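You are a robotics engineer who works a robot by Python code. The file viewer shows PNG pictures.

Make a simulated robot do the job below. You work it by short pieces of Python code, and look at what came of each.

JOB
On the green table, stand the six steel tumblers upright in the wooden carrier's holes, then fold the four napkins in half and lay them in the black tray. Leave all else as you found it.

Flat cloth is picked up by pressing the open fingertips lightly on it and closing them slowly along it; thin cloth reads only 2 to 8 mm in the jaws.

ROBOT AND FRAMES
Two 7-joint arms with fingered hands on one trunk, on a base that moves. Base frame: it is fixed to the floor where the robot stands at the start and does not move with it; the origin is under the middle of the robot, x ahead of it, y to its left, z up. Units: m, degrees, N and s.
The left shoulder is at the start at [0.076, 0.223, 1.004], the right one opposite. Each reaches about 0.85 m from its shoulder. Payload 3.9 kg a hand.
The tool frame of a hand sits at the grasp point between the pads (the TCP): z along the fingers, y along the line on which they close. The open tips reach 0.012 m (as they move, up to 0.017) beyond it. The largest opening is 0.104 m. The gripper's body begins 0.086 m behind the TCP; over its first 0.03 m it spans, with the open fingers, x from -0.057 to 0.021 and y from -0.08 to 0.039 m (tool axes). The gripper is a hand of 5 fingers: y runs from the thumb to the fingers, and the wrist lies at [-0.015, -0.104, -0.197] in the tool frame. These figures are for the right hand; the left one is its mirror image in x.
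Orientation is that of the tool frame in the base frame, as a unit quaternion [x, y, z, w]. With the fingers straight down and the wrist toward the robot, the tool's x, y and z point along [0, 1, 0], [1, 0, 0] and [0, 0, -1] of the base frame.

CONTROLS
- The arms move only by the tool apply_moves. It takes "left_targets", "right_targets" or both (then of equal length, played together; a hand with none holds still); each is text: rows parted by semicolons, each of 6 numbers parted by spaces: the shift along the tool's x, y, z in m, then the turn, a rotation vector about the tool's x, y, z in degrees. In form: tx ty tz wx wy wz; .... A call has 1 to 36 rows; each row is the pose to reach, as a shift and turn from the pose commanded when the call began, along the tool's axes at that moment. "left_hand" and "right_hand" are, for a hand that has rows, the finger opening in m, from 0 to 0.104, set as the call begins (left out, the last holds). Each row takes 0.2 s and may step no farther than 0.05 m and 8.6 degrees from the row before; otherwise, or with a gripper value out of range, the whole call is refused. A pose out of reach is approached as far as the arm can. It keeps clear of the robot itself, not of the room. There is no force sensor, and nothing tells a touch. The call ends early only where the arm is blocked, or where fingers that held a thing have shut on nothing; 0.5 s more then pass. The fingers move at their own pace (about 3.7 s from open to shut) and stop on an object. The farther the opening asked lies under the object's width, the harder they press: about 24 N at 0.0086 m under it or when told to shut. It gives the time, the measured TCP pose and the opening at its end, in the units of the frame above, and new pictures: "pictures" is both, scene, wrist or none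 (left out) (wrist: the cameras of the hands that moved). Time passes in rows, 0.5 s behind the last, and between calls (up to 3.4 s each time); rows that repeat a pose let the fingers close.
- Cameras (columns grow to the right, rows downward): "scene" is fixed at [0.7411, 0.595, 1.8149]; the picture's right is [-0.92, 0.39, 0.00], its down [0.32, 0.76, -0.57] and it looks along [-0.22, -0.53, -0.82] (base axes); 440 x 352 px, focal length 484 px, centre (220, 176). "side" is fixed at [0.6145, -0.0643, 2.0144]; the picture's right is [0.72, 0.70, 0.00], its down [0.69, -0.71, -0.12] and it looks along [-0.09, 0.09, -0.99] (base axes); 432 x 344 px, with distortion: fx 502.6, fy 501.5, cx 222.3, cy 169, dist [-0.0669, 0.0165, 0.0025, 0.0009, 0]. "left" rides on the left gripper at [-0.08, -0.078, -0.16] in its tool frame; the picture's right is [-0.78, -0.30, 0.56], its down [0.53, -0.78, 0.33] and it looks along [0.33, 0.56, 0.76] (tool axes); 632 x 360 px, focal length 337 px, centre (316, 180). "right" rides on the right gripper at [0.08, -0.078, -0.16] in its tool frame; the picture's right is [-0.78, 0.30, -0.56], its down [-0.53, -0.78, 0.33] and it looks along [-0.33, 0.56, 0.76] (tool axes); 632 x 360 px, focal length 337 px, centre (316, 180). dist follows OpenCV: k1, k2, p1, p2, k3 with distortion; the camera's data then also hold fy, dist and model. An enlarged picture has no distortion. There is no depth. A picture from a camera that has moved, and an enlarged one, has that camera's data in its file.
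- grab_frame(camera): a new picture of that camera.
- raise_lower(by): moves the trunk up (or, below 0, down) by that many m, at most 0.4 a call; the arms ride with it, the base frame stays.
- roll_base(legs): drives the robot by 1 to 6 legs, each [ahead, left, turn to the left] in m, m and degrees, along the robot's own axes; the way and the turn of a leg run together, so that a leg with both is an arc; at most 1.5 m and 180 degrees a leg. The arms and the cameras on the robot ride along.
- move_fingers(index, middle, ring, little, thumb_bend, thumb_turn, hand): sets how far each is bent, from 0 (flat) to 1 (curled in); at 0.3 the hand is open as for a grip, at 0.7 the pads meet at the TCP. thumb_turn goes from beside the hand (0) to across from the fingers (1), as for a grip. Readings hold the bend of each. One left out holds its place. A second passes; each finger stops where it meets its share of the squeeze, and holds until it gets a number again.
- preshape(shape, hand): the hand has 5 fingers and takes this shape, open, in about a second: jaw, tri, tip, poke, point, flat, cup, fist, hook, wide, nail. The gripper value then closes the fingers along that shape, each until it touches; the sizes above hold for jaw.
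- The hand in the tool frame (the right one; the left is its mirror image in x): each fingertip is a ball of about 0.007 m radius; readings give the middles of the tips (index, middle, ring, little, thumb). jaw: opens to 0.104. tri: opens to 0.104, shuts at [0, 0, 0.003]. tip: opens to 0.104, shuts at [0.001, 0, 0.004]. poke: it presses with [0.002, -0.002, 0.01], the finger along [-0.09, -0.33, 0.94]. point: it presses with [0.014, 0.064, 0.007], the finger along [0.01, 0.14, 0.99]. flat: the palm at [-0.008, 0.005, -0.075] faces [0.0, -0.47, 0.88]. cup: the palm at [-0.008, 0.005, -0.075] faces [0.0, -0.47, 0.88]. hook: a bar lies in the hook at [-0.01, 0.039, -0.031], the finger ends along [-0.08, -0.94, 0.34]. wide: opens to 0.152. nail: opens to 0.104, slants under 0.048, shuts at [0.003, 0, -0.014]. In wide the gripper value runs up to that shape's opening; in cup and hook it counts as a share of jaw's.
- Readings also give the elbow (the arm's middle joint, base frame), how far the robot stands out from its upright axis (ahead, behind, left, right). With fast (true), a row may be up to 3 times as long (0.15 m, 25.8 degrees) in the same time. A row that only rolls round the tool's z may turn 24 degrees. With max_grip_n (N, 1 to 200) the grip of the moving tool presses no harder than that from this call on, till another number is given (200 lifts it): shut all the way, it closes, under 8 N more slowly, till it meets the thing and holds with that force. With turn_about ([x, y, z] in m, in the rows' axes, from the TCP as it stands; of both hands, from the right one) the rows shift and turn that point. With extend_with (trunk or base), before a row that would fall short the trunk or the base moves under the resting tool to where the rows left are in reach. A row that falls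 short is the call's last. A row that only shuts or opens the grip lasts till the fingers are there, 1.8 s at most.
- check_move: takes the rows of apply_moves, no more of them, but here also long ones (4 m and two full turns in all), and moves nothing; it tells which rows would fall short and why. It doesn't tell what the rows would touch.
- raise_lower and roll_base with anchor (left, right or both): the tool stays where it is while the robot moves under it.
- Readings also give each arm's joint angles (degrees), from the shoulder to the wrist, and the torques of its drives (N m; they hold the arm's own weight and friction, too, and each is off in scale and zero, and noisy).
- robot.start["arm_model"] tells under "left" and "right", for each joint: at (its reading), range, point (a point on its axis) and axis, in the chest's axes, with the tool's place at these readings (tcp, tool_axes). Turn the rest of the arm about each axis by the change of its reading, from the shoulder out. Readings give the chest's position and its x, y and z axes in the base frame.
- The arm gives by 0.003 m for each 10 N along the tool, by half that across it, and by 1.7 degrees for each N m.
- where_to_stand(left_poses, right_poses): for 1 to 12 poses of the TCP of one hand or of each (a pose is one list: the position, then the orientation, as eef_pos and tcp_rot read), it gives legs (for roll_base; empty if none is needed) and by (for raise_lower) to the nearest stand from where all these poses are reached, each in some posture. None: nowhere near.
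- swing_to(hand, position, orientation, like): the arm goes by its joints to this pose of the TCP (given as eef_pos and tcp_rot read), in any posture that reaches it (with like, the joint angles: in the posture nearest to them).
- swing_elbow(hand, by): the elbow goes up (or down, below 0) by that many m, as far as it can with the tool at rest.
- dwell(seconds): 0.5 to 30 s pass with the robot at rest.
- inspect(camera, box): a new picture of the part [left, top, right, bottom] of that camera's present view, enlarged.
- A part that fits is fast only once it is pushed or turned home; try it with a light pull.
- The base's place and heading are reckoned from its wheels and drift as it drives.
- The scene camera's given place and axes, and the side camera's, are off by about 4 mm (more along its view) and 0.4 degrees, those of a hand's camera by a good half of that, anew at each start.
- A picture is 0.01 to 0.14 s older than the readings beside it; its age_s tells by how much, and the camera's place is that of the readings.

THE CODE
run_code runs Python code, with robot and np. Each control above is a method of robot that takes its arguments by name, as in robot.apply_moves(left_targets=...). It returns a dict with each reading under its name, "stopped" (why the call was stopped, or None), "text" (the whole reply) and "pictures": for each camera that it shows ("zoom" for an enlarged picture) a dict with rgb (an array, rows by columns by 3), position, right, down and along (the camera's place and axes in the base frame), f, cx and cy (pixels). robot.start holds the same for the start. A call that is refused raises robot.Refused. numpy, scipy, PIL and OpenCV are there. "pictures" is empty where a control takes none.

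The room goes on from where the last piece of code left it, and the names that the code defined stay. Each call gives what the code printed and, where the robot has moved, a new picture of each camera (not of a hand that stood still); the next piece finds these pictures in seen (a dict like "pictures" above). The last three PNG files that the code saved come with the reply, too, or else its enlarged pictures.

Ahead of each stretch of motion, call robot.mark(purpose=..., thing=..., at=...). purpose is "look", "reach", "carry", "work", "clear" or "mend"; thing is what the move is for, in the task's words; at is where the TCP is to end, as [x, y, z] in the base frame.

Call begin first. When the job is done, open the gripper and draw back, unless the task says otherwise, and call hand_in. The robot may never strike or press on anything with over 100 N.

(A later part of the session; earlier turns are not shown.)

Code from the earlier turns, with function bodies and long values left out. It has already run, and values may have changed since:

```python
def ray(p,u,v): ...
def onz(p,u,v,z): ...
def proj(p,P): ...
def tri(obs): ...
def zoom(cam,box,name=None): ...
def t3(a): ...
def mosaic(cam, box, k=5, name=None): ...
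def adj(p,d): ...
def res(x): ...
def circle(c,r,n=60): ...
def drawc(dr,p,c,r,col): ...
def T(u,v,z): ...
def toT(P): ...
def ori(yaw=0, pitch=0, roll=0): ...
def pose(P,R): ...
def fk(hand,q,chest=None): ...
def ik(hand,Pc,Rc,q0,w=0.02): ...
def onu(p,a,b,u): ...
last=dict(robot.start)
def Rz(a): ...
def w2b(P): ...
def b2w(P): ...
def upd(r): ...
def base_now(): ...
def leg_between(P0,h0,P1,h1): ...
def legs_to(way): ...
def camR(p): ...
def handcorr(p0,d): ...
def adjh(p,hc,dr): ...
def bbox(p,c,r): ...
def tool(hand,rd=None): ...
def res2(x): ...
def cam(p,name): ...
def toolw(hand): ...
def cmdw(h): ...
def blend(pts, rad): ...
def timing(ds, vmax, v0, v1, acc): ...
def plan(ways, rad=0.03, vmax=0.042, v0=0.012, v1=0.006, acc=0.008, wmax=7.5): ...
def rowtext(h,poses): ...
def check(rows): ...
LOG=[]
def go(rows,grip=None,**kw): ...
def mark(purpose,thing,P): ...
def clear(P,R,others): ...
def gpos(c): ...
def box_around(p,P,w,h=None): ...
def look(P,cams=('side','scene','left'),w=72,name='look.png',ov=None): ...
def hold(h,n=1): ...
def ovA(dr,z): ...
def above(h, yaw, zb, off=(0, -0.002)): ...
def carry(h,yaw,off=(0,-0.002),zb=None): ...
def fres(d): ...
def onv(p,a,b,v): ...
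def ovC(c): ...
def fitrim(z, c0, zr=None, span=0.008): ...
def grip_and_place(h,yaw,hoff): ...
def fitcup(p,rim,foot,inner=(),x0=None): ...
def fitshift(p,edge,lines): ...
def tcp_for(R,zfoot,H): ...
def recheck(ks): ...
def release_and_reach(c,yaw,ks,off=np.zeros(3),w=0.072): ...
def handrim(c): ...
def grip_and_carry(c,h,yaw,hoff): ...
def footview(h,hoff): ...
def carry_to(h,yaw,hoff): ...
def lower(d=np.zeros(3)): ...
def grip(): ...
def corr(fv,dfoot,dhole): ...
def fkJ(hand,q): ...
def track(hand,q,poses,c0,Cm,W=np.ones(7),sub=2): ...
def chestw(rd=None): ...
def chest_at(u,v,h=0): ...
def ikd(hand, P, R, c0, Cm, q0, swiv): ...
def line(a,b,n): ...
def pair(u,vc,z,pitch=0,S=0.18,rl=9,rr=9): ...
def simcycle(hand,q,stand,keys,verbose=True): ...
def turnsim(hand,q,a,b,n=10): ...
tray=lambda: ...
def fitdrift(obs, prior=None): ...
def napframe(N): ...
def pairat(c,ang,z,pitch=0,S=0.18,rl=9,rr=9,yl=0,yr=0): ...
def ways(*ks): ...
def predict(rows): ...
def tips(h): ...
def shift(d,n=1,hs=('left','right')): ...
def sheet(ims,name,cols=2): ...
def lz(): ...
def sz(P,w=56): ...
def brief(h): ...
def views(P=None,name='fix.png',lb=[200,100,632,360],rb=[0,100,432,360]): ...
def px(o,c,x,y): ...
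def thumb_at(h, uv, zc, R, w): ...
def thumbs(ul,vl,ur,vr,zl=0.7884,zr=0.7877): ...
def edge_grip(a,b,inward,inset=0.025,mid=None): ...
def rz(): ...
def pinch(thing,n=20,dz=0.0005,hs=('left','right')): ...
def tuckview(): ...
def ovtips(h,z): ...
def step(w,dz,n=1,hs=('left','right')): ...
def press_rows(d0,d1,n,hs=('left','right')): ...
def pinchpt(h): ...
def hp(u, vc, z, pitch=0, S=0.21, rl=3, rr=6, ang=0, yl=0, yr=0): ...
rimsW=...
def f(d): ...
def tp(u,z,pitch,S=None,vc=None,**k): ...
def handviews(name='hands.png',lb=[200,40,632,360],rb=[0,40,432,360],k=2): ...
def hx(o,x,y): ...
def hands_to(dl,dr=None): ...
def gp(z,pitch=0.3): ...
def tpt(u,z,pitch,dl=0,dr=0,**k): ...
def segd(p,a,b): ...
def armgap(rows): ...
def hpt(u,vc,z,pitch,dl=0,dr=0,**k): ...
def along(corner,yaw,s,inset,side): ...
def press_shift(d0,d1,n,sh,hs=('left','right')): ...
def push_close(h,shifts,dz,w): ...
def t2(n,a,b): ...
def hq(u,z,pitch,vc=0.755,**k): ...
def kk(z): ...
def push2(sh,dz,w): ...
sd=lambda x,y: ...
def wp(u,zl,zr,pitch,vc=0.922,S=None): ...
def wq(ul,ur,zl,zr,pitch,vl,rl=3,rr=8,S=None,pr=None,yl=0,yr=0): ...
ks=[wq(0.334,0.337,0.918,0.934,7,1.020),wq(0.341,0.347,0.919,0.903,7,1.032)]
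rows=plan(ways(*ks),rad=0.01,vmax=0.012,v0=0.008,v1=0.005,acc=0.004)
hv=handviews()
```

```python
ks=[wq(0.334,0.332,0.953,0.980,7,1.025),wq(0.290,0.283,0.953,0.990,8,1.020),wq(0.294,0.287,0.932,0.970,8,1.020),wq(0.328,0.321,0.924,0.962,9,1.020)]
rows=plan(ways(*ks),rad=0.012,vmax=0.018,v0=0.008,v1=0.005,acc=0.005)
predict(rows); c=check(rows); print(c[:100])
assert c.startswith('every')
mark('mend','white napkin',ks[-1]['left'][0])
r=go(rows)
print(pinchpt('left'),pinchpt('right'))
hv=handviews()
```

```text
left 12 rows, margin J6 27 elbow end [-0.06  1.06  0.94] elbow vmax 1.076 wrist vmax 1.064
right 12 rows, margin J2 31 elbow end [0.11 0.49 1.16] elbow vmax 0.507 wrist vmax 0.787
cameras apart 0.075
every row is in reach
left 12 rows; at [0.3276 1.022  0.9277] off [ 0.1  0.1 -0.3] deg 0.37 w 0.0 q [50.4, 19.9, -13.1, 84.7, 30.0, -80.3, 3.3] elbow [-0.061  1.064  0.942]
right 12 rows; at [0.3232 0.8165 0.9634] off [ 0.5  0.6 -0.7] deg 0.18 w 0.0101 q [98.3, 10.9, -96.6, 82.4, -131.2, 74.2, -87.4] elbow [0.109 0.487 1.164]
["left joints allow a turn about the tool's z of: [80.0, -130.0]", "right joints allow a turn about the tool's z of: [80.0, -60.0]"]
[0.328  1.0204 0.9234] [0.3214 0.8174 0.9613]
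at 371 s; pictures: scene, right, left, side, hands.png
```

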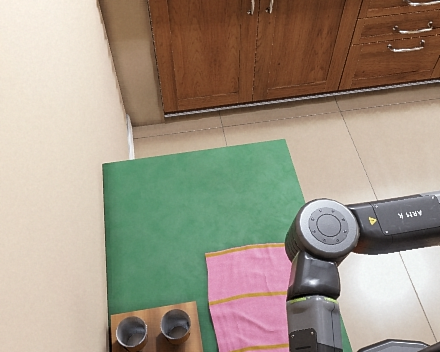

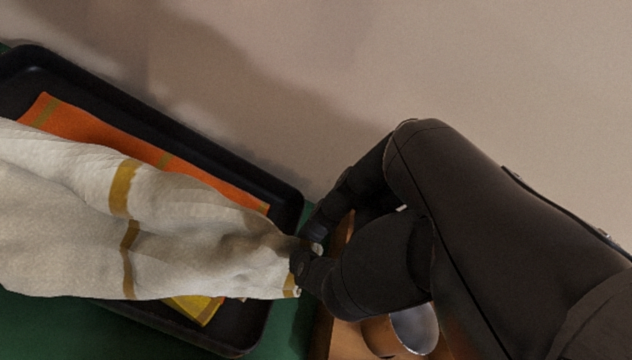

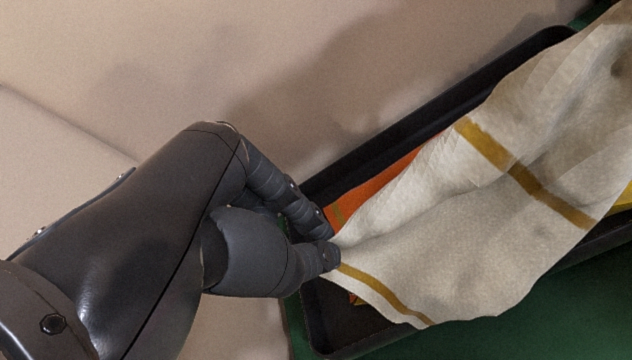

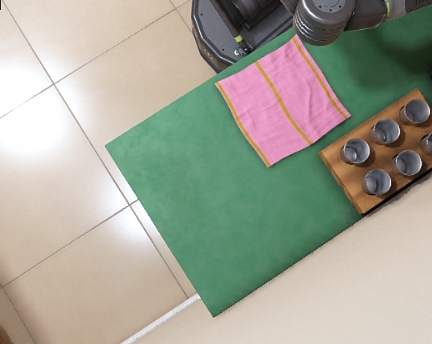

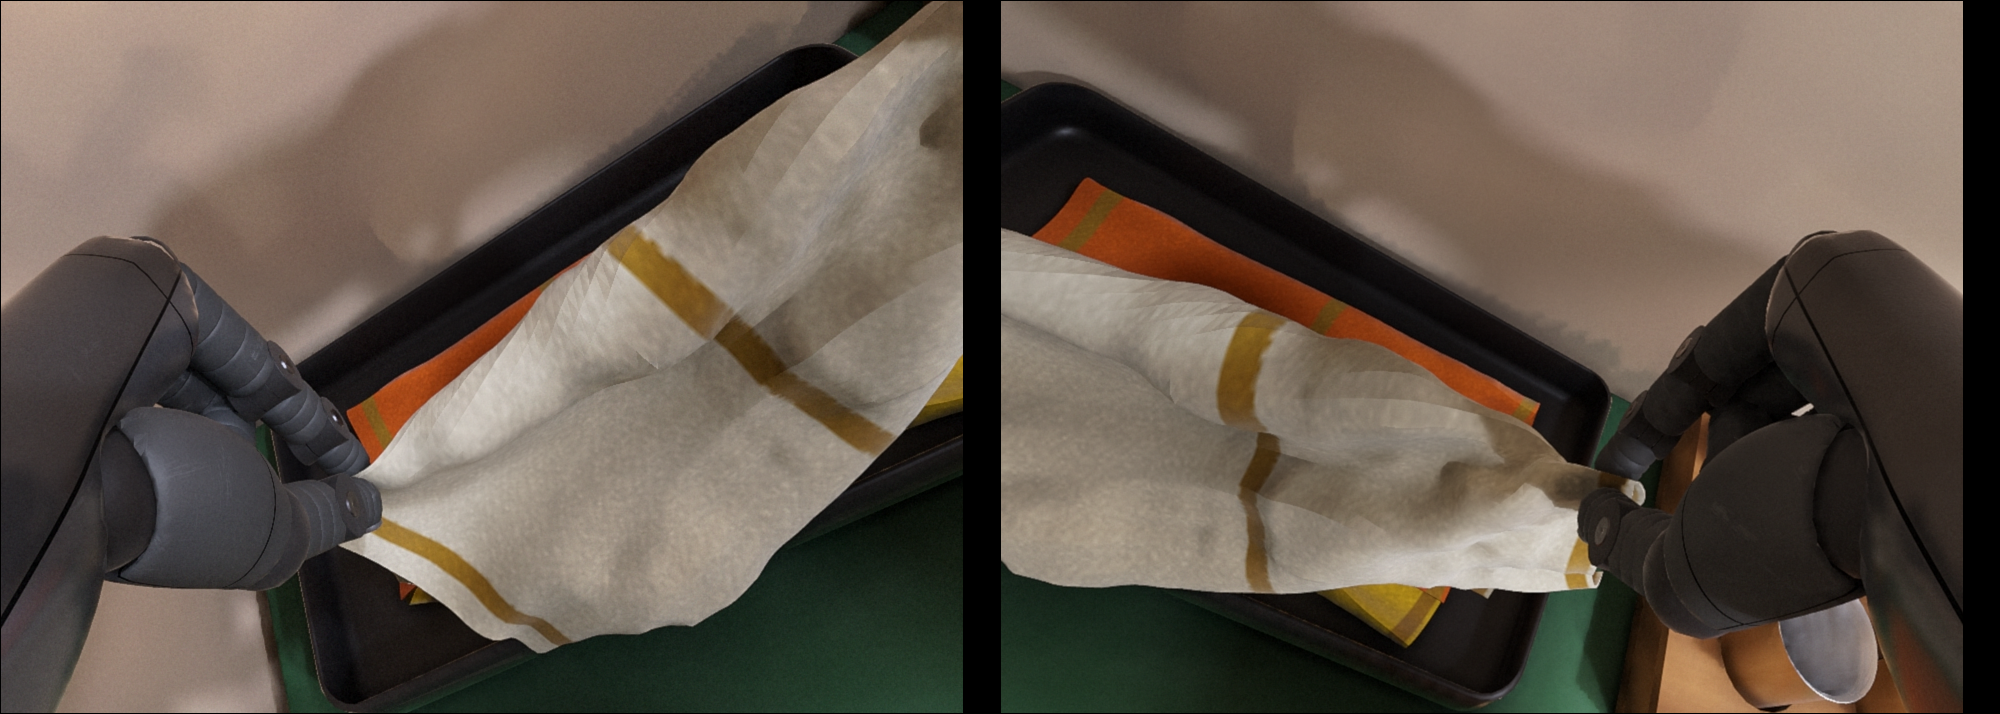

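```python
t2('near mid stripe end',hx(hv,885,446),hx(hv,1260,592))
for z in (0.79,0.80,0.81,0.82,0.83,0.85,0.87):
    print(z,'near-left',np.round(toT(onz(*hx(hv,540,653),z))[:2],3),'far-left',np.round(toT(onz(*hx(hv,408,587),z))[:2],3),'near-right',np.round(toT(onz(*hx(hv,1595,588),z))[:2],3),'far-right',np.round(toT(onz(*hx(hv,1488,598),z))[:2],3))
sheet([zoom('left',[345,265,425,320])['rgb'],zoom('right',[190,250,310,320])['rgb'],zoom('left',[400,280,560,360])['rgb'],zoom('right',[0,230,160,330])['rgb']],'film.png')
```

```text
near mid stripe end [0.2925 0.8943 0.8564] [0.001, 0.001]
0.79 near-left [0.304 1.023] far-left [0.355 1.068] near-right [0.367 0.75 ] far-right [0.342 0.804]
0.8 near-left [0.301 1.021] far-left [0.35  1.064] near-right [0.363 0.754] far-right [0.338 0.806]
0.81 near-left [0.298 1.019] far-left [0.346 1.06 ] near-right [0.358 0.758] far-right [0.334 0.808]
0.82 near-left [0.296 1.016] far-left [0.341 1.056] near-right [0.354 0.762] far-right [0.331 0.811]
0.83 near-left [0.293 1.014] far-left [0.337 1.052] near-right [0.349 0.766] far-right [0.327 0.813]
0.85 near-left [0.287 1.009] far-left [0.327 1.044] near-right [0.341 0.774] far-right [0.32  0.818]
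0.87 near-left [0.281 1.004] far-left [0.318 1.036] near-right [0.332 0.782] far-right [0.312 0.823]
at 371 s; pictures: film.png
```

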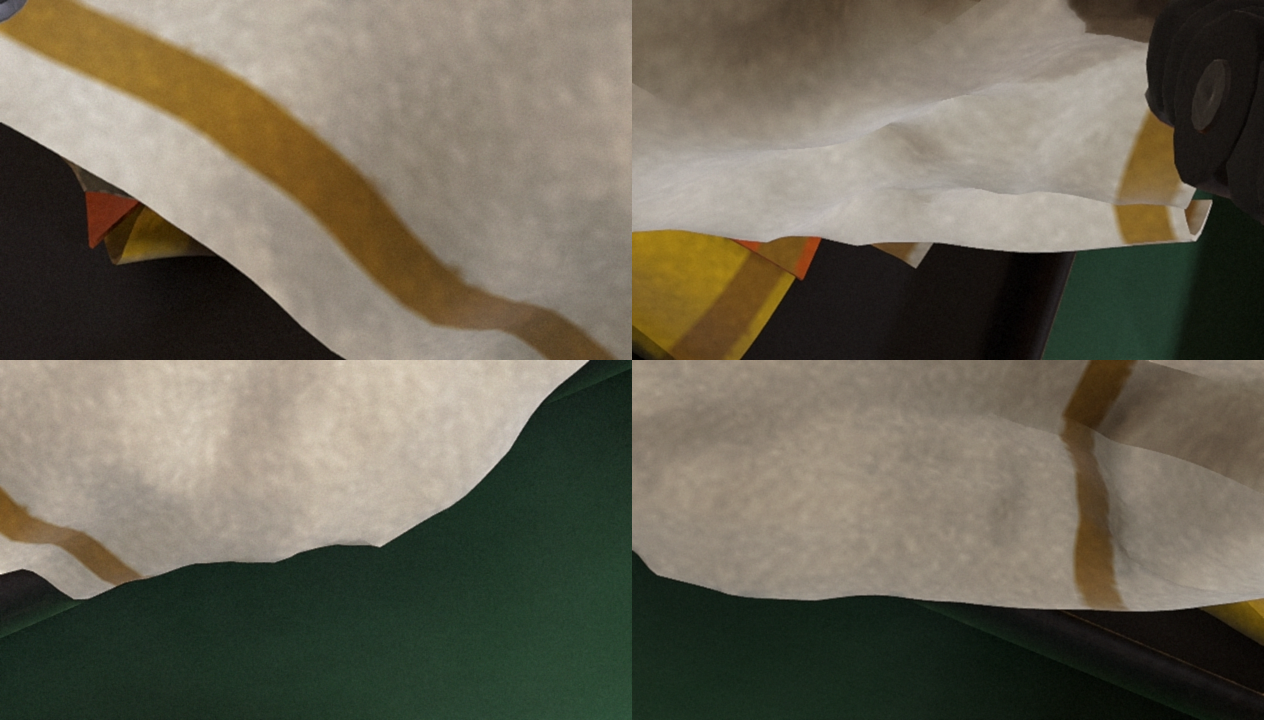

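```python
ks=[wq(0.338,0.323,0.903,0.939,10,1.020),wq(0.347,0.335,0.880,0.912,12,1.024)]
rows=plan(ways(*ks),rad=0.012,vmax=0.012,v0=0.008,v1=0.005,acc=0.004)
predict(rows); c=check(rows); print(c[:100])
assert c.startswith('every')
mark('work','white napkin',ks[-1]['left'][0])
r=go(rows)
print(pinchpt('left'),pinchpt('right'))
hv=handviews()
```

```text
left 6 rows, margin J6 37 elbow end [-0.07  1.06  0.93] elbow vmax 1.063 wrist vmax 1.057
right 6 rows, margin J5 25 elbow end [0.11 0.5  1.14] elbow vmax 0.496 wrist vmax 0.783
cameras apart 0.08
every row is in reach
left 6 rows; at [0.3459 1.0264 0.8831] off [-0.3  0.5 -0.8] deg 0.34 w 0.0 q [46.9, 18.9, -13.2, 79.8, 29.2, -69.8, 0.3] elbow [-0.072  1.057  0.927]
right 6 rows; at [0.3369 0.8191 0.9138] off [ 0.3  0.1 -0.4] deg 0.09 w 0.0101 q [93.6, 9.5, -100.4, 79.5, -138.8, 69.8, -83.4] elbow [0.109 0.495 1.137]
["left joints allow a turn about the tool's z of: [70.0, -120.0]", "right joints allow a turn about the tool's z of: [70.0, -50.0]"]
[0.3465 1.0247 0.8788] [0.3352 0.82   0.9116]
at 372 s; pictures: scene, right, left, side, hands.png
```

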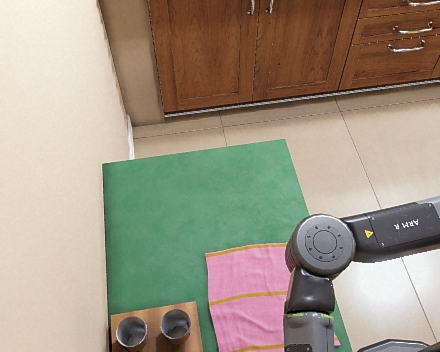

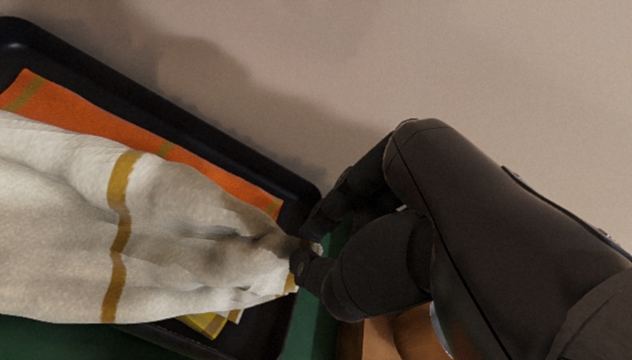

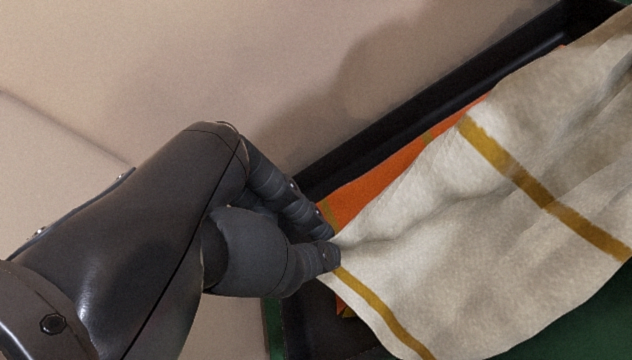

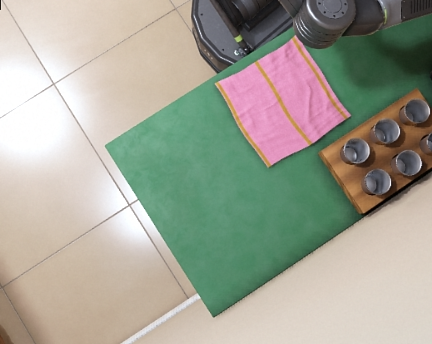

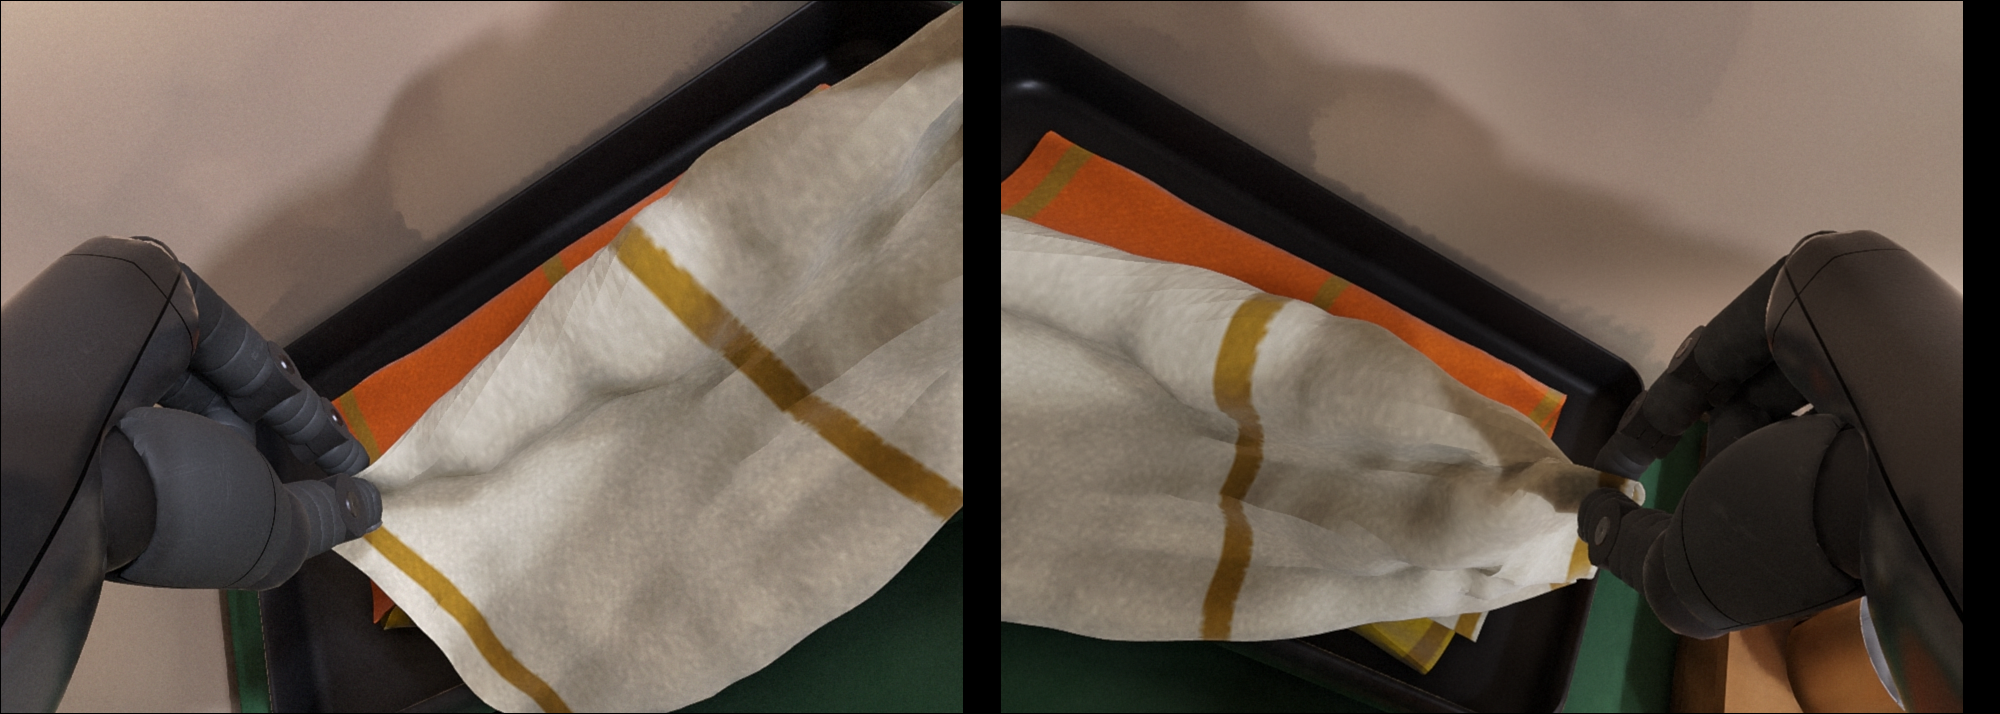

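```python
t2('near mid stripe end',hx(hv,957,511),hx(hv,1215,638))
print('far-right',np.round(toT(onz(*hx(hv,1476,642),0.788)),3))
for z in (0.80,0.81,0.82,0.83,0.85):
    print(z,'near-right',np.round(toT(onz(*hx(hv,1575,582),z))[:2],3),'near-left hem',np.round(toT(onz(*hx(hv,480,708),z))[:2],3))
sheet([zoom('left',[315,240,455,360])['rgb'],zoom('right',[170,240,310,340])['rgb']],'film.png')
```

```text
near mid stripe end [0.2911 0.9003 0.8167] [0.0006, 0.0006]
far-right [0.326 0.816 0.788]
0.8 near-right [0.36  0.785] near-left hem [0.304 1.04 ]
0.81 near-right [0.355 0.789] near-left hem [0.301 1.037]
0.82 near-right [0.35  0.793] near-left hem [0.298 1.033]
0.83 near-right [0.345 0.797] near-left hem [0.294 1.03 ]
0.85 near-right [0.335 0.804] near-left hem [0.288 1.022]
at 372 s; pictures: film.png
```

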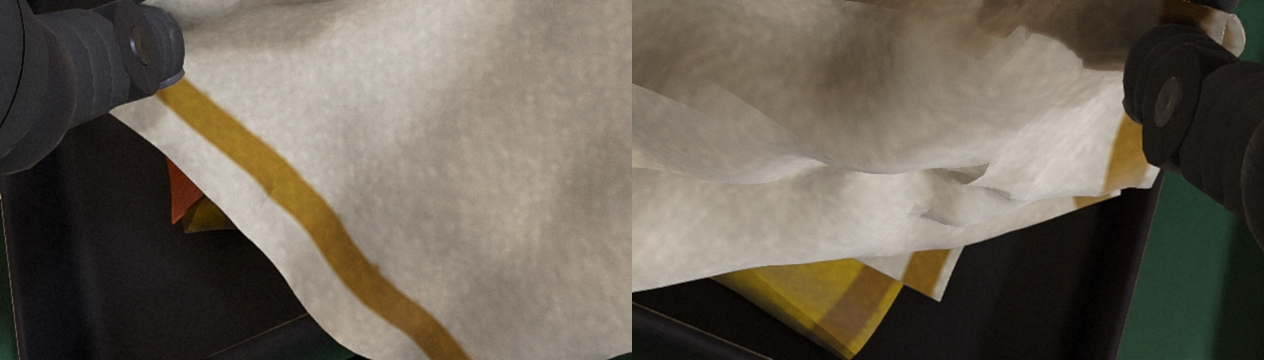

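```python
ks=[wq(0.368,0.346,0.852,0.882,14,1.032),wq(0.402,0.368,0.834,0.850,15,1.037)]
rows=plan(ways(*ks),rad=0.012,vmax=0.012,v0=0.008,v1=0.005,acc=0.004)
predict(rows); c=check(rows); print(c[:100])
for p_ in (15,18,22):
    k2=ks+[wq(0.450,0.412,0.817,0.817,p_,1.037)]
    r2=plan(ways(*k2),rad=0.012,vmax=0.012,v0=0.008,v1=0.005,acc=0.004); predict(r2); print(p_,check(r2)[:200])
assert c.startswith('every')
mark('work','white napkin',ks[-1]['left'][0])
r=go(rows)
print(pinchpt('left'),pinchpt('right'))
hv=handviews()
```

```text
left 7 rows, margin J2 38 elbow end [-0.05  1.04  0.94] elbow vmax 1.056 wrist vmax 1.071
right 7 rows, margin J5 18 elbow end [0.1  0.53 1.1 ] elbow vmax 0.529 wrist vmax 0.797
cameras apart 0.079
every row is in reach
left 12 rows, margin J4 29 elbow end [0.   1.02 1.  ] elbow vmax 1.056 wrist vmax 1.071
right 12 rows, margin J5 18 elbow end [0.09 0.56 1.07] elbow vmax 0.562 wrist vmax 0.797
cameras apart 0.078
15 every row is in reach
left 12 rows, margin J2 33 elbow end [-0.01  1.02  0.98] elbow vmax 1.056 wrist vmax 1.071
right 12 rows, margin J5 14 elbow end [0.09 0.56 1.07] elbow vmax 0.559 wrist vmax 0.797
cameras apart 0.078
18 every row is in reach
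left 12 rows, margin J2 34 elbow end [-0.02  1.02  0.97] elbow vmax 1.056 wrist vmax 1.072
right 12 rows, margin J5 8 elbow end [0.09 0.56 1.07] elbow vmax 0.556 wrist vmax 0.798
cameras apart 0.078
22 every row is in reach
left 7 rows; at [0.4005 1.0382 0.8376] off [-0.7 -0.5 -0.3] deg 0.44 w 0.0 q [51.7, 15.3, -13.9, 59.6, 31.1, -53.7, -8.3] elbow [-0.048  1.041  0.943]
right 7 rows; at [0.3693 0.833  0.8519] off [-0.2  0.4 -0.4] deg 0.1 w 0.0101 q [87.0, 3.8, -104.2, 66.4, -146.2, 61.4, -81.3] elbow [0.104 0.527 1.097]
["left joints allow a turn about the tool's z of: [40.0, -90.0]", "right joints allow a turn about the tool's z of: [50.0, -50.0]"]
[0.4014 1.0366 0.8333] [0.3677 0.8338 0.8496]
at 375 s; pictures: scene, right, left, side, hands.png
```

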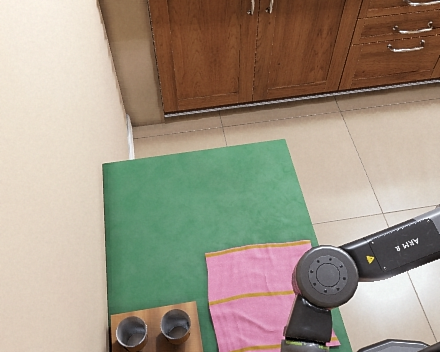

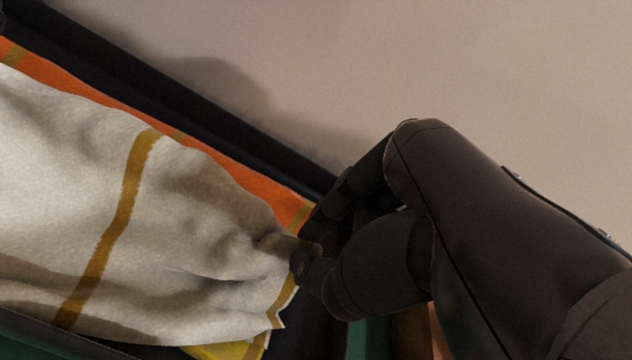

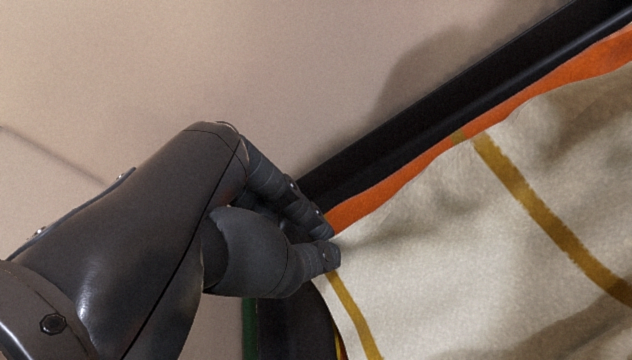

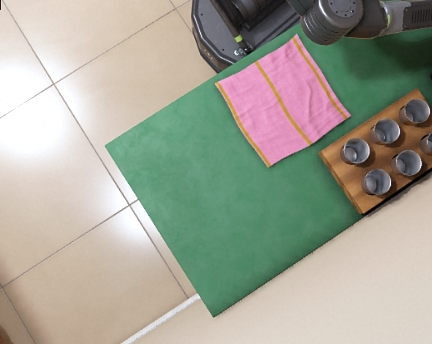

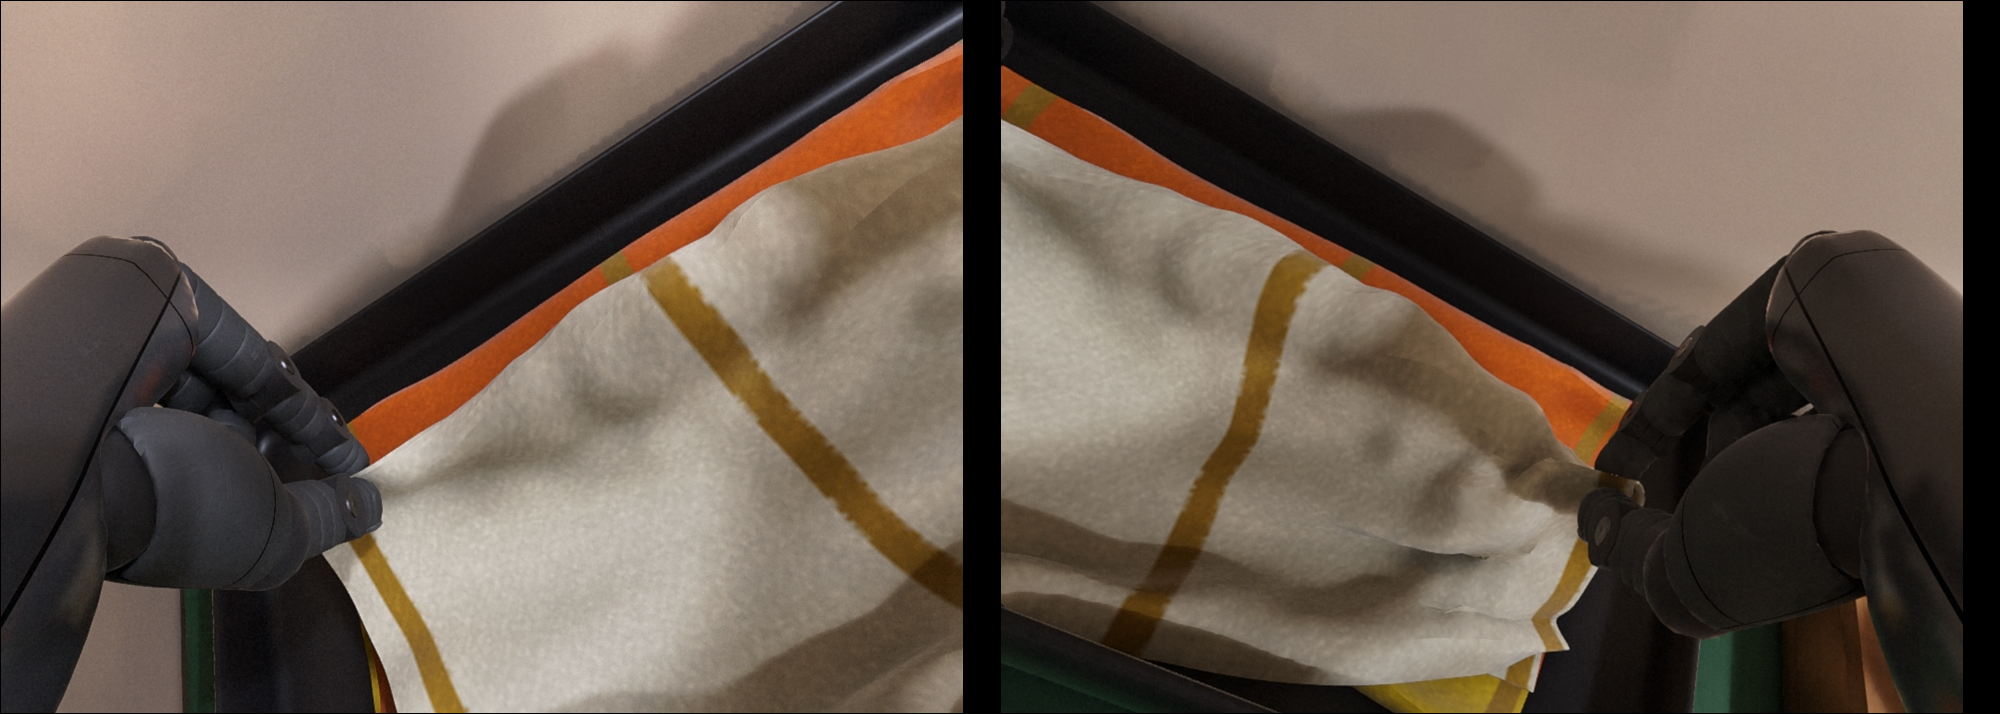

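```python
print('lower-right',np.round(toT(onz(*hx(hv,1534,692),0.789)),3))
for z in (0.79,0.80,0.81):
    print(z,'top-right',np.round(toT(onz(*hx(hv,1568,650),z))[:2],3),'stripe end',np.round(toT(onz(*hx(hv,1120,647),z))[:2],3),'edge',np.round(toT(onz(*hx(hv,1330,684),z))[:2],3),'left hem',np.round(toT(onz(*hx(hv,397,710),z))[:2],3))
t2('ridge',hx(hv,660,268),hx(hv,1300,255))
t2('stripe shadow',hx(hv,932,565),hx(hv,1178,545))
hv2=handviews('h2.png',lb=[300,200,632,360],rb=[0,200,332,360],k=3)
```

```text
lower-right [0.331 0.824 0.789]
0.79 top-right [0.346 0.816] stripe end [0.308 0.929] edge [0.315 0.88 ] left hem [0.359 1.063]
0.8 top-right [0.342 0.82 ] stripe end [0.305 0.927] edge [0.312 0.881] left hem [0.354 1.058]
0.81 top-right [0.337 0.824] stripe end [0.303 0.926] edge [0.309 0.882] left hem [0.35  1.053]
ridge [0.3929 0.9394 0.8509] [0.0011, 0.0011]
stripe shadow [0.3335 0.9307 0.7944] [0.0008, 0.0008]
at 375 s; pictures: h2.png
```

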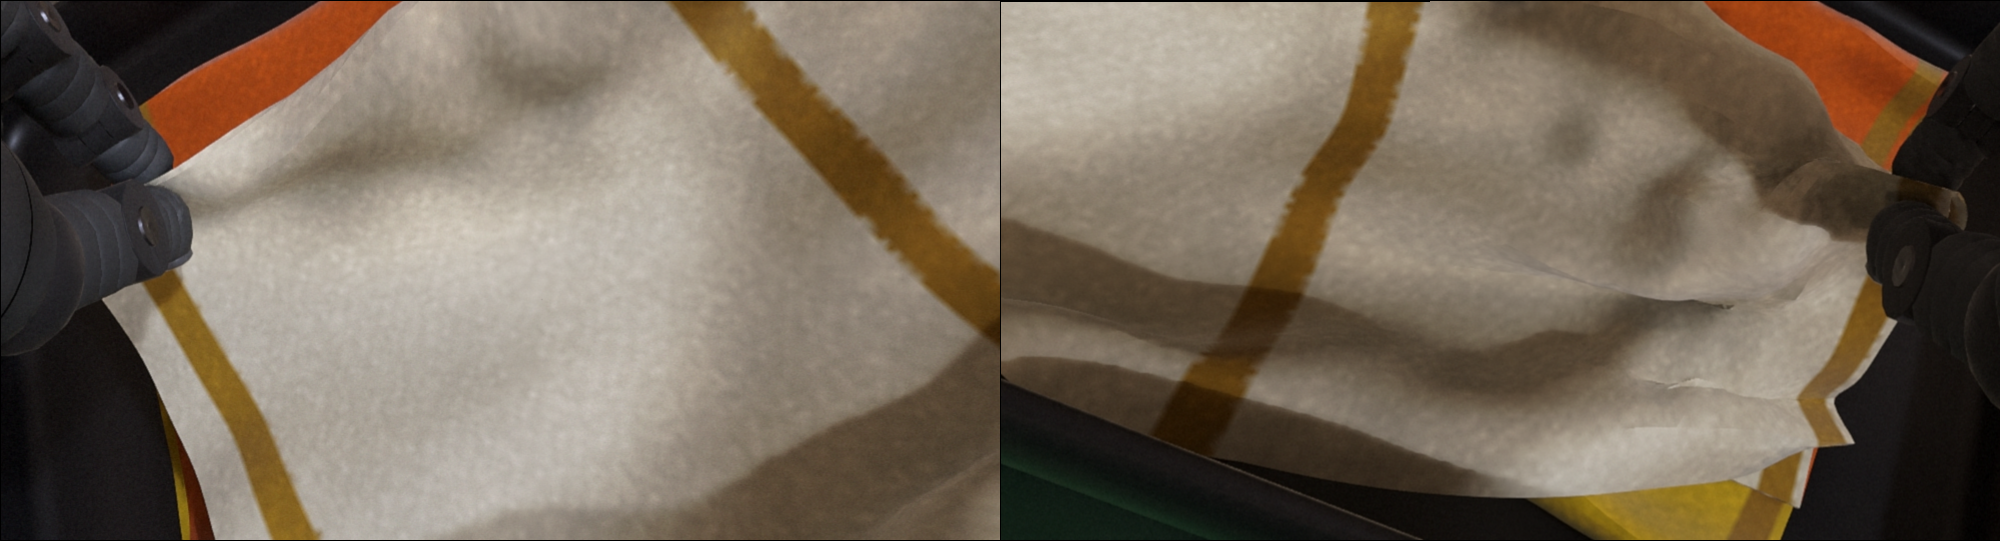

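```python
for h in ('left','right'):
    P,R=toolw(h); tp_=np.array(tips(h)); print(h,np.round(tp_,3))
print([k for k in last.keys() if 'left' in k])
print(np.round([toT(p) for p in rimsW],3) if 'rimsW' in globals() else None)
# far rim from right cam
for (x,y) in ((1640,330),(1400,200),(1200,85)): print(np.round(toT(onz(*hx(hv,x,y),0.82)),3))
for (x,y) in ((310,343),(560,178),(800,22)): print(np.round(toT(onz(*hx(hv,x,y),0.82)),3))
```

```text
left [[0.408 1.035 0.835]
 [0.384 1.052 0.894]
 [0.382 1.068 0.898]
 [0.381 1.08  0.902]
 [0.395 1.038 0.832]]
right [[0.375 0.834 0.852]
 [0.352 0.818 0.905]
 [0.347 0.801 0.909]
 [0.344 0.788 0.913]
 [0.36  0.833 0.848]]
['left_eef_pos', 'left_tcp_rot', 'left_gripper_width', 'left_shape', 'left_bend', 'left_fingertips', 'left_joint angles', 'left_joint torques', 'left_elbow', 'trunk travel left (down, up)', "left joints allow a turn about the tool's z of", 'stopped in row 6 (left hand)', 'stopped in row 4 (left hand)']
Traceback (most recent call last):
  File "code206", line 4, in <module>
    print(np.round([toT(p) for p in rimsW],3) if 'rimsW' in globals() else None)
                    ~~~^^^
  File "code8", line 5, in toT
    def toT(P): P=np.array(P,float); d=P-TO; return np.array([d@U,d@V,P[2]])
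                  ~~~~~~~~^^^^^^^^^
ValueError: could not convert string to float: 'n1'
at 375 s; pictures: none, as the robot has not moved
```

```python
for (x,y) in ((1640,330),(1400,200),(1200,85)): print(np.round(toT(onz(*hx(hv,x,y),0.82)),3))
for (x,y) in ((310,343),(560,178),(800,22)): print(np.round(toT(onz(*hx(hv,x,y),0.82)),3))
ks=[wq(0.430,0.398,0.824,0.830,17,1.039),wq(0.453,0.424,0.816,0.817,18,1.040)]
rows=plan(ways(*ks),rad=0.012,vmax=0.012,v0=0.008,v1=0.005,acc=0.004)
predict(rows); c=check(rows); print(c[:100])
```

```text
[0.472 0.825 0.82 ]
[0.471 0.934 0.82 ]
[0.474 1.012 0.82 ]
[0.489 1.045 0.82 ]
[0.484 0.933 0.82 ]
[0.479 0.849 0.82 ]
left 7 rows, margin J4 31 elbow end [-0.    1.02  0.99] elbow vmax 1.039 wrist vmax 1.074
right 7 rows, margin J5 16 elbow end [0.09 0.57 1.07] elbow vmax 0.571 wrist vmax 0.799
cameras apart 0.076
every row is in reach
at 375 s; pictures: scene, side
```

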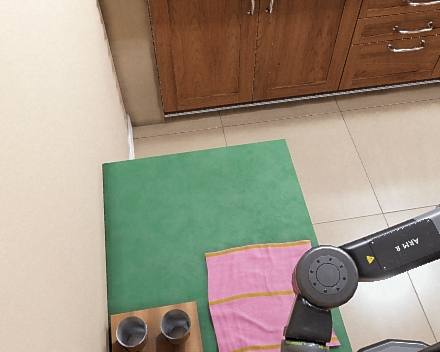

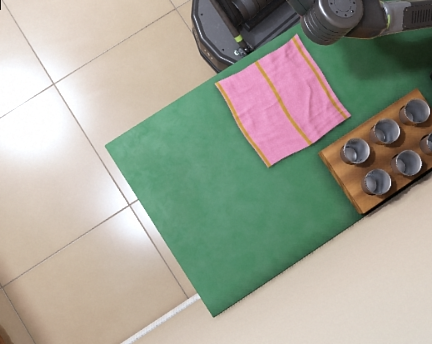

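```python
ks=[wq(0.430,0.398,0.823,0.828,17,1.039),wq(0.453,0.424,0.813,0.812,18,1.040)]
rows=plan(ways(*ks),rad=0.012,vmax=0.012,v0=0.008,v1=0.005,acc=0.004)
c=check(rows); assert c.startswith('every')
mark('work','white napkin',ks[-1]['left'][0])
r=go(rows)
print(pinchpt('left'),pinchpt('right'))
hv=handviews()
```

```text
left 7 rows; at [0.4522 1.0412 0.8167] off [ 0.1 -0.8 -0.1] deg 0.07 w 0.0 q [61.9, 10.3, -13.9, 34.2, 36.3, -38.3, -20.0] elbow [-0.008  1.018  0.986]
right 7 rows; at [0.4254 0.8343 0.8136] off [-0.1  0.1 -0.7] deg 0.2 w 0.0101 q [79.5, -3.5, -100.6, 43.4, -151.7, 49.2, -88.2] elbow [0.088 0.567 1.057]
["left joints allow a turn about the tool's z of: [10.0, -60.0]", "right joints allow a turn about the tool's z of: [20.0, -40.0]"]
[0.4533 1.0395 0.8125] [0.4239 0.8351 0.8113]
at 376 s; pictures: scene, right, left, side, hands.png
```

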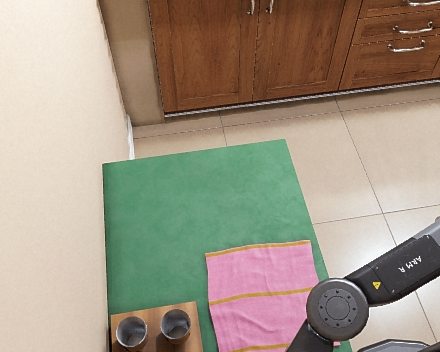

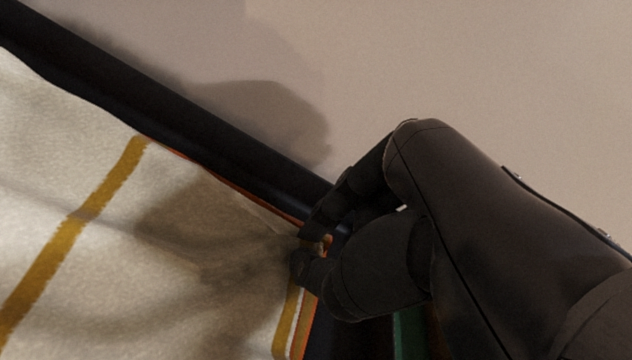

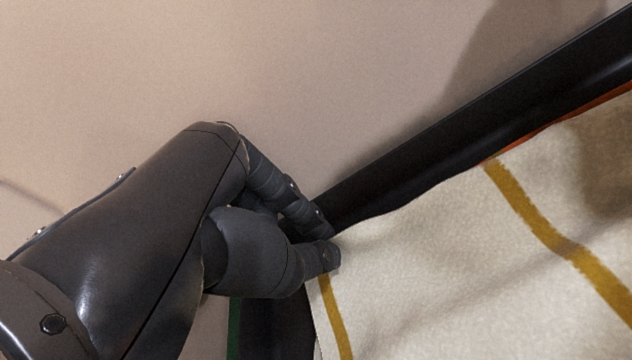

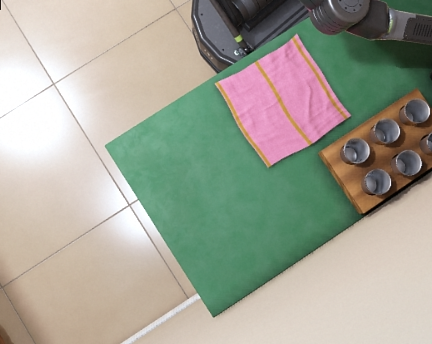

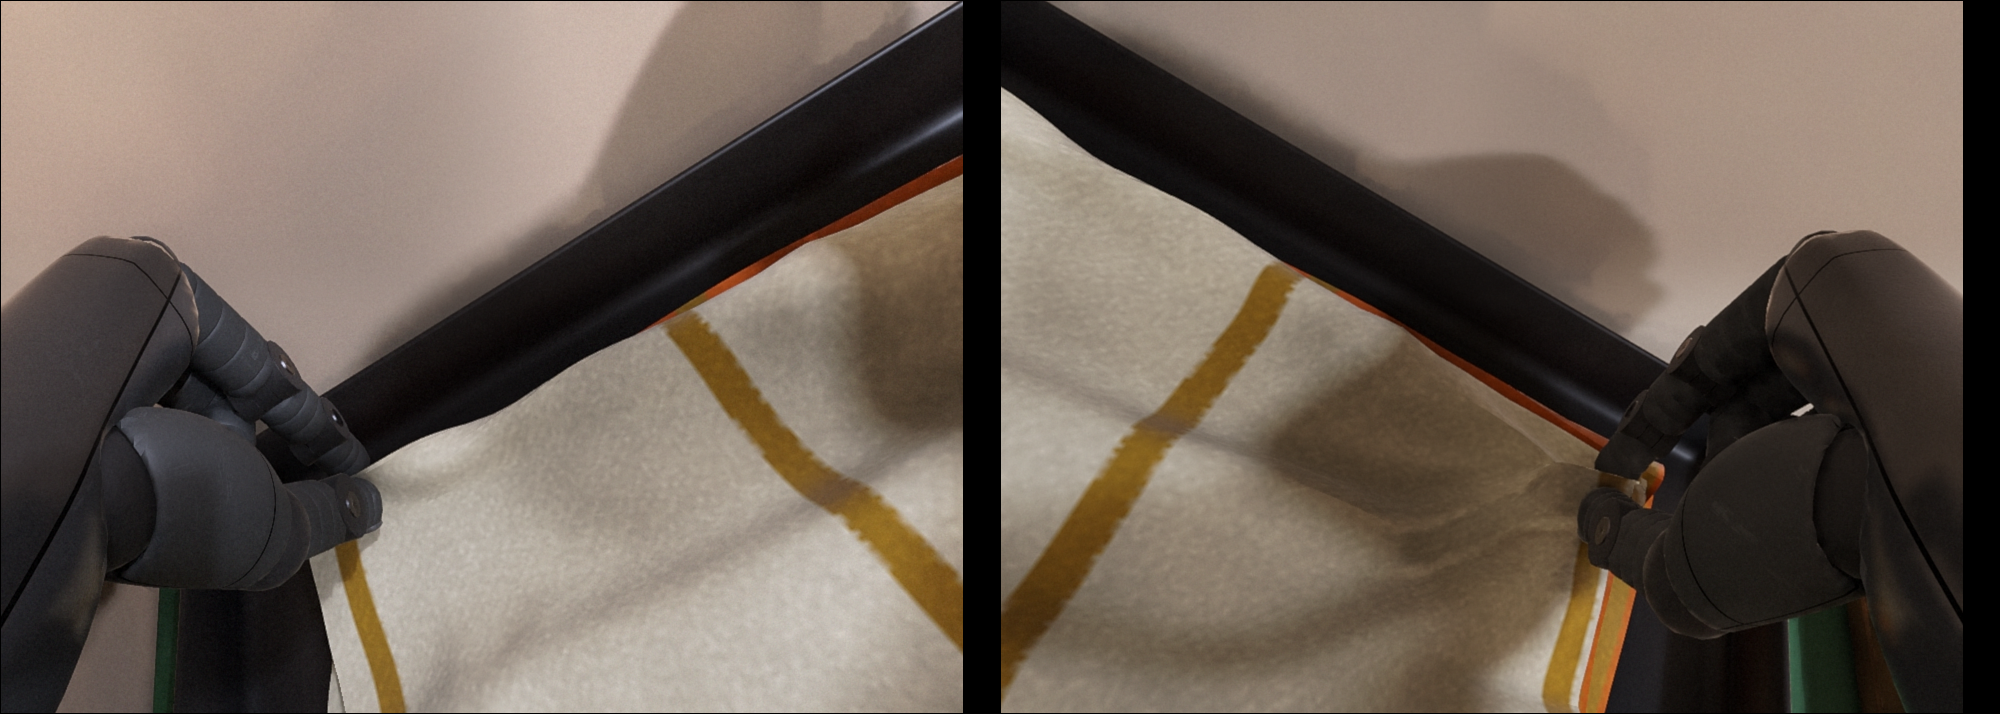

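```python
mark('clear','white napkin',T(0.36,1.03,0.90))
k=wq(0.452,0.428,0.820,0.820,18,1.040)
rows={h:line(cmdw(h),k[h],5) for h in k}
print(len(rows['left']),check(rows)[:50])
r=go(rows,{'left':0.026,'right':0.032})
hv=handviews()
```

```text
5 every row is in reach
left 5 rows; at [0.4513 1.0414 0.8246] off [ 0.3 -0.6  0.8] deg 0.32 w 0.0255 q [61.8, 10.7, -13.9, 35.9, 36.3, -39.9, -19.6] elbow [-0.008  1.02   0.986]
right 5 rows; at [0.4296 0.8339 0.8217] off [ 0.3  0.3 -0.6] deg 0.2 w 0.0336 q [80.3, -3.6, -100.3, 42.9, -150.6, 49.0, -89.4] elbow [0.089 0.568 1.061]
["left joints allow a turn about the tool's z of: [10.0, -60.0]", "right joints allow a turn about the tool's z of: [20.0, -40.0]"]
at 379 s; pictures: scene, right, left, side, hands.png
```

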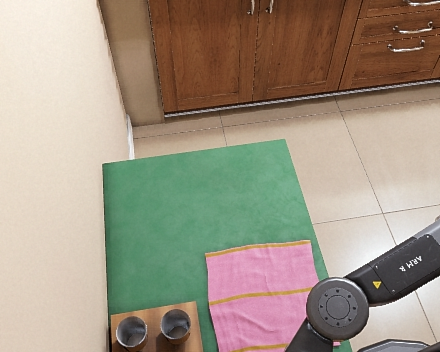

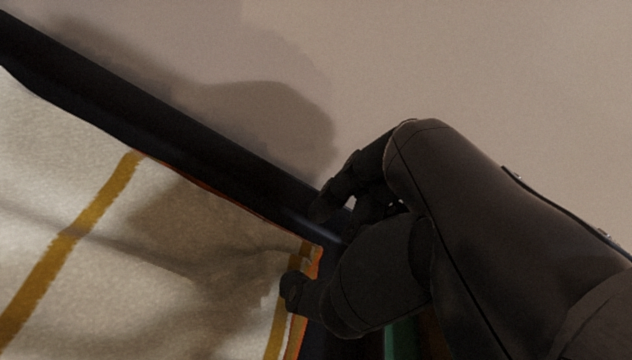

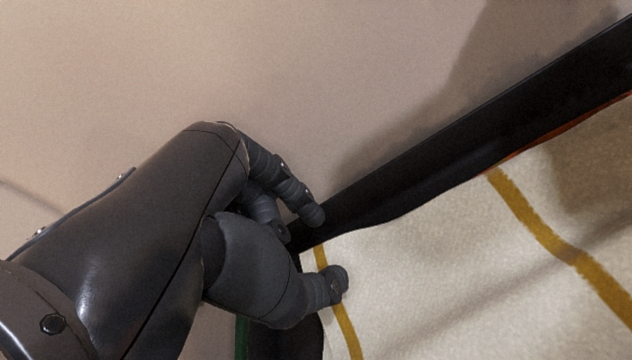

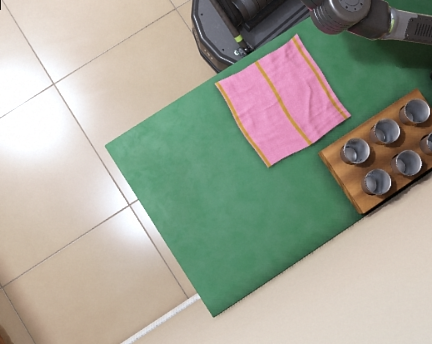

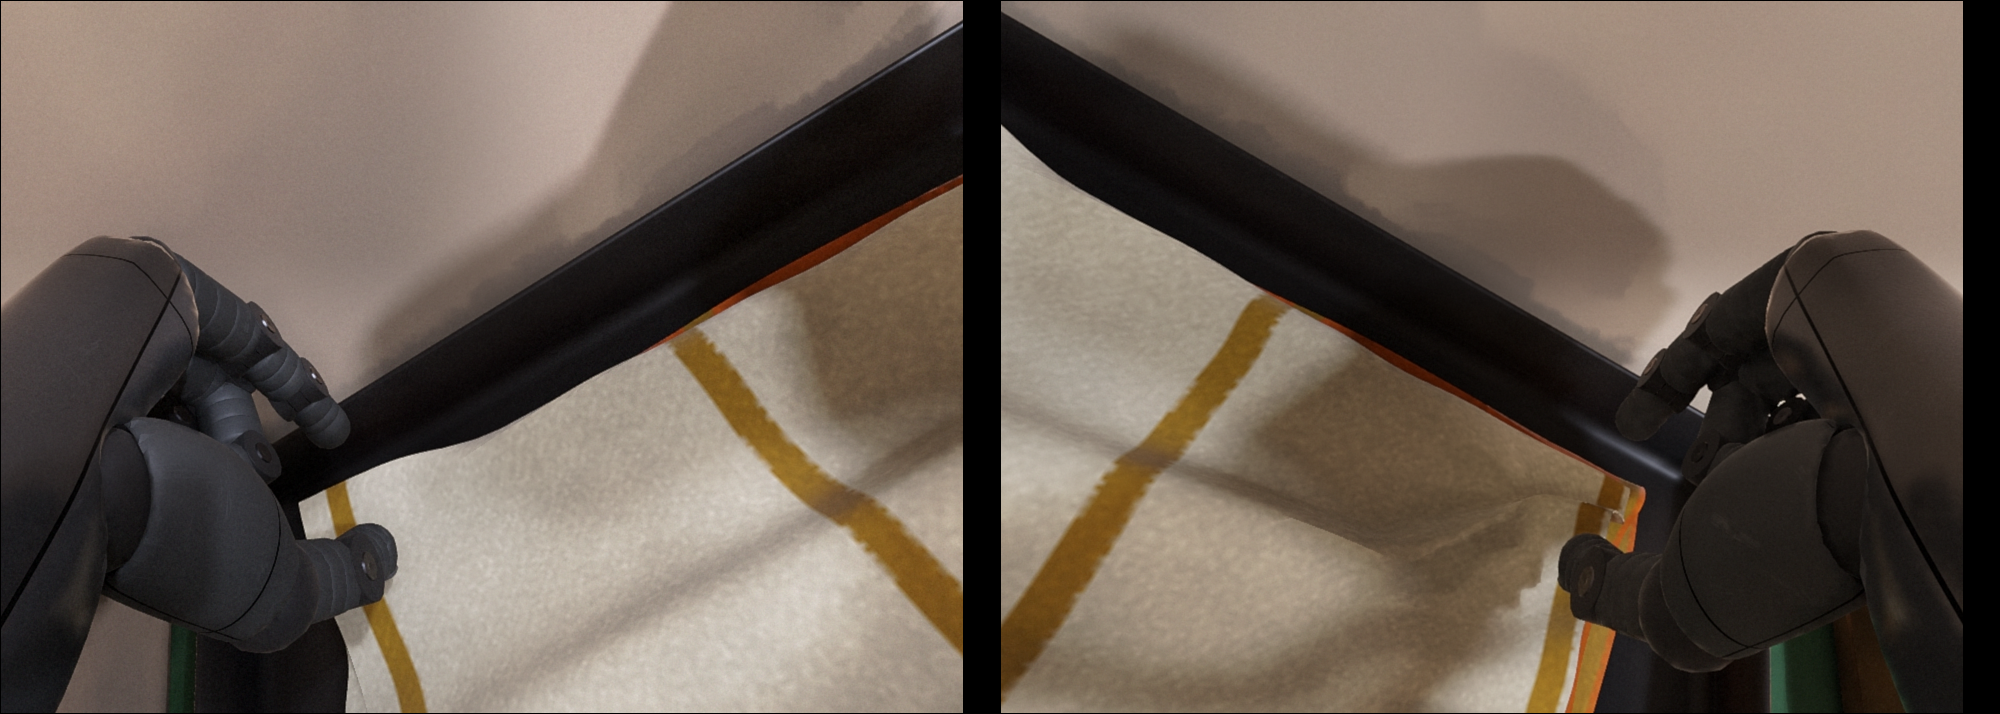

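```python
ks=[wq(0.425,0.405,0.860,0.860,14,1.038),wq(0.315,0.305,0.900,0.900,6,1.030)]
rows=plan(ways(*ks),rad=0.03,vmax=0.035,v0=0.012,v1=0.008,acc=0.008)
predict(rows); c=check(rows); print(c[:100]); assert c.startswith('every')
mark('clear','white napkin',ks[-1]['left'][0])
r=go(rows,{'left':0.05,'right':0.05})
hv=handviews()
```

```text
left 7 rows, margin J6 34 elbow end [-0.07  1.07  0.94] elbow vmax 1.072 wrist vmax 1.073
right 7 rows, margin J5 15 elbow end [0.11 0.49 1.11] elbow vmax 0.560 wrist vmax 0.797
cameras apart 0.074
every row is in reach
left 7 rows; at [0.3141 1.0315 0.904 ] off [-0.6 -0.2  0. ] deg 0.45 w 0.0483 q [48.3, 21.5, -13.4, 84.8, 31.3, -80.9, 2.7] elbow [-0.072  1.072  0.936]
right 7 rows; at [0.3071 0.8231 0.9016] off [ 0.3  0.7 -0.4] deg 0.21 w 0.049 q [89.9, 10.1, -94.8, 81.9, -136.5, 74.4, -86.2] elbow [0.109 0.492 1.117]
["left joints allow a turn about the tool's z of: [80.0, -130.0]", "right joints allow a turn about the tool's z of: [80.0, -60.0]"]
at 381 s; pictures: scene, right, left, side, hands.png
```

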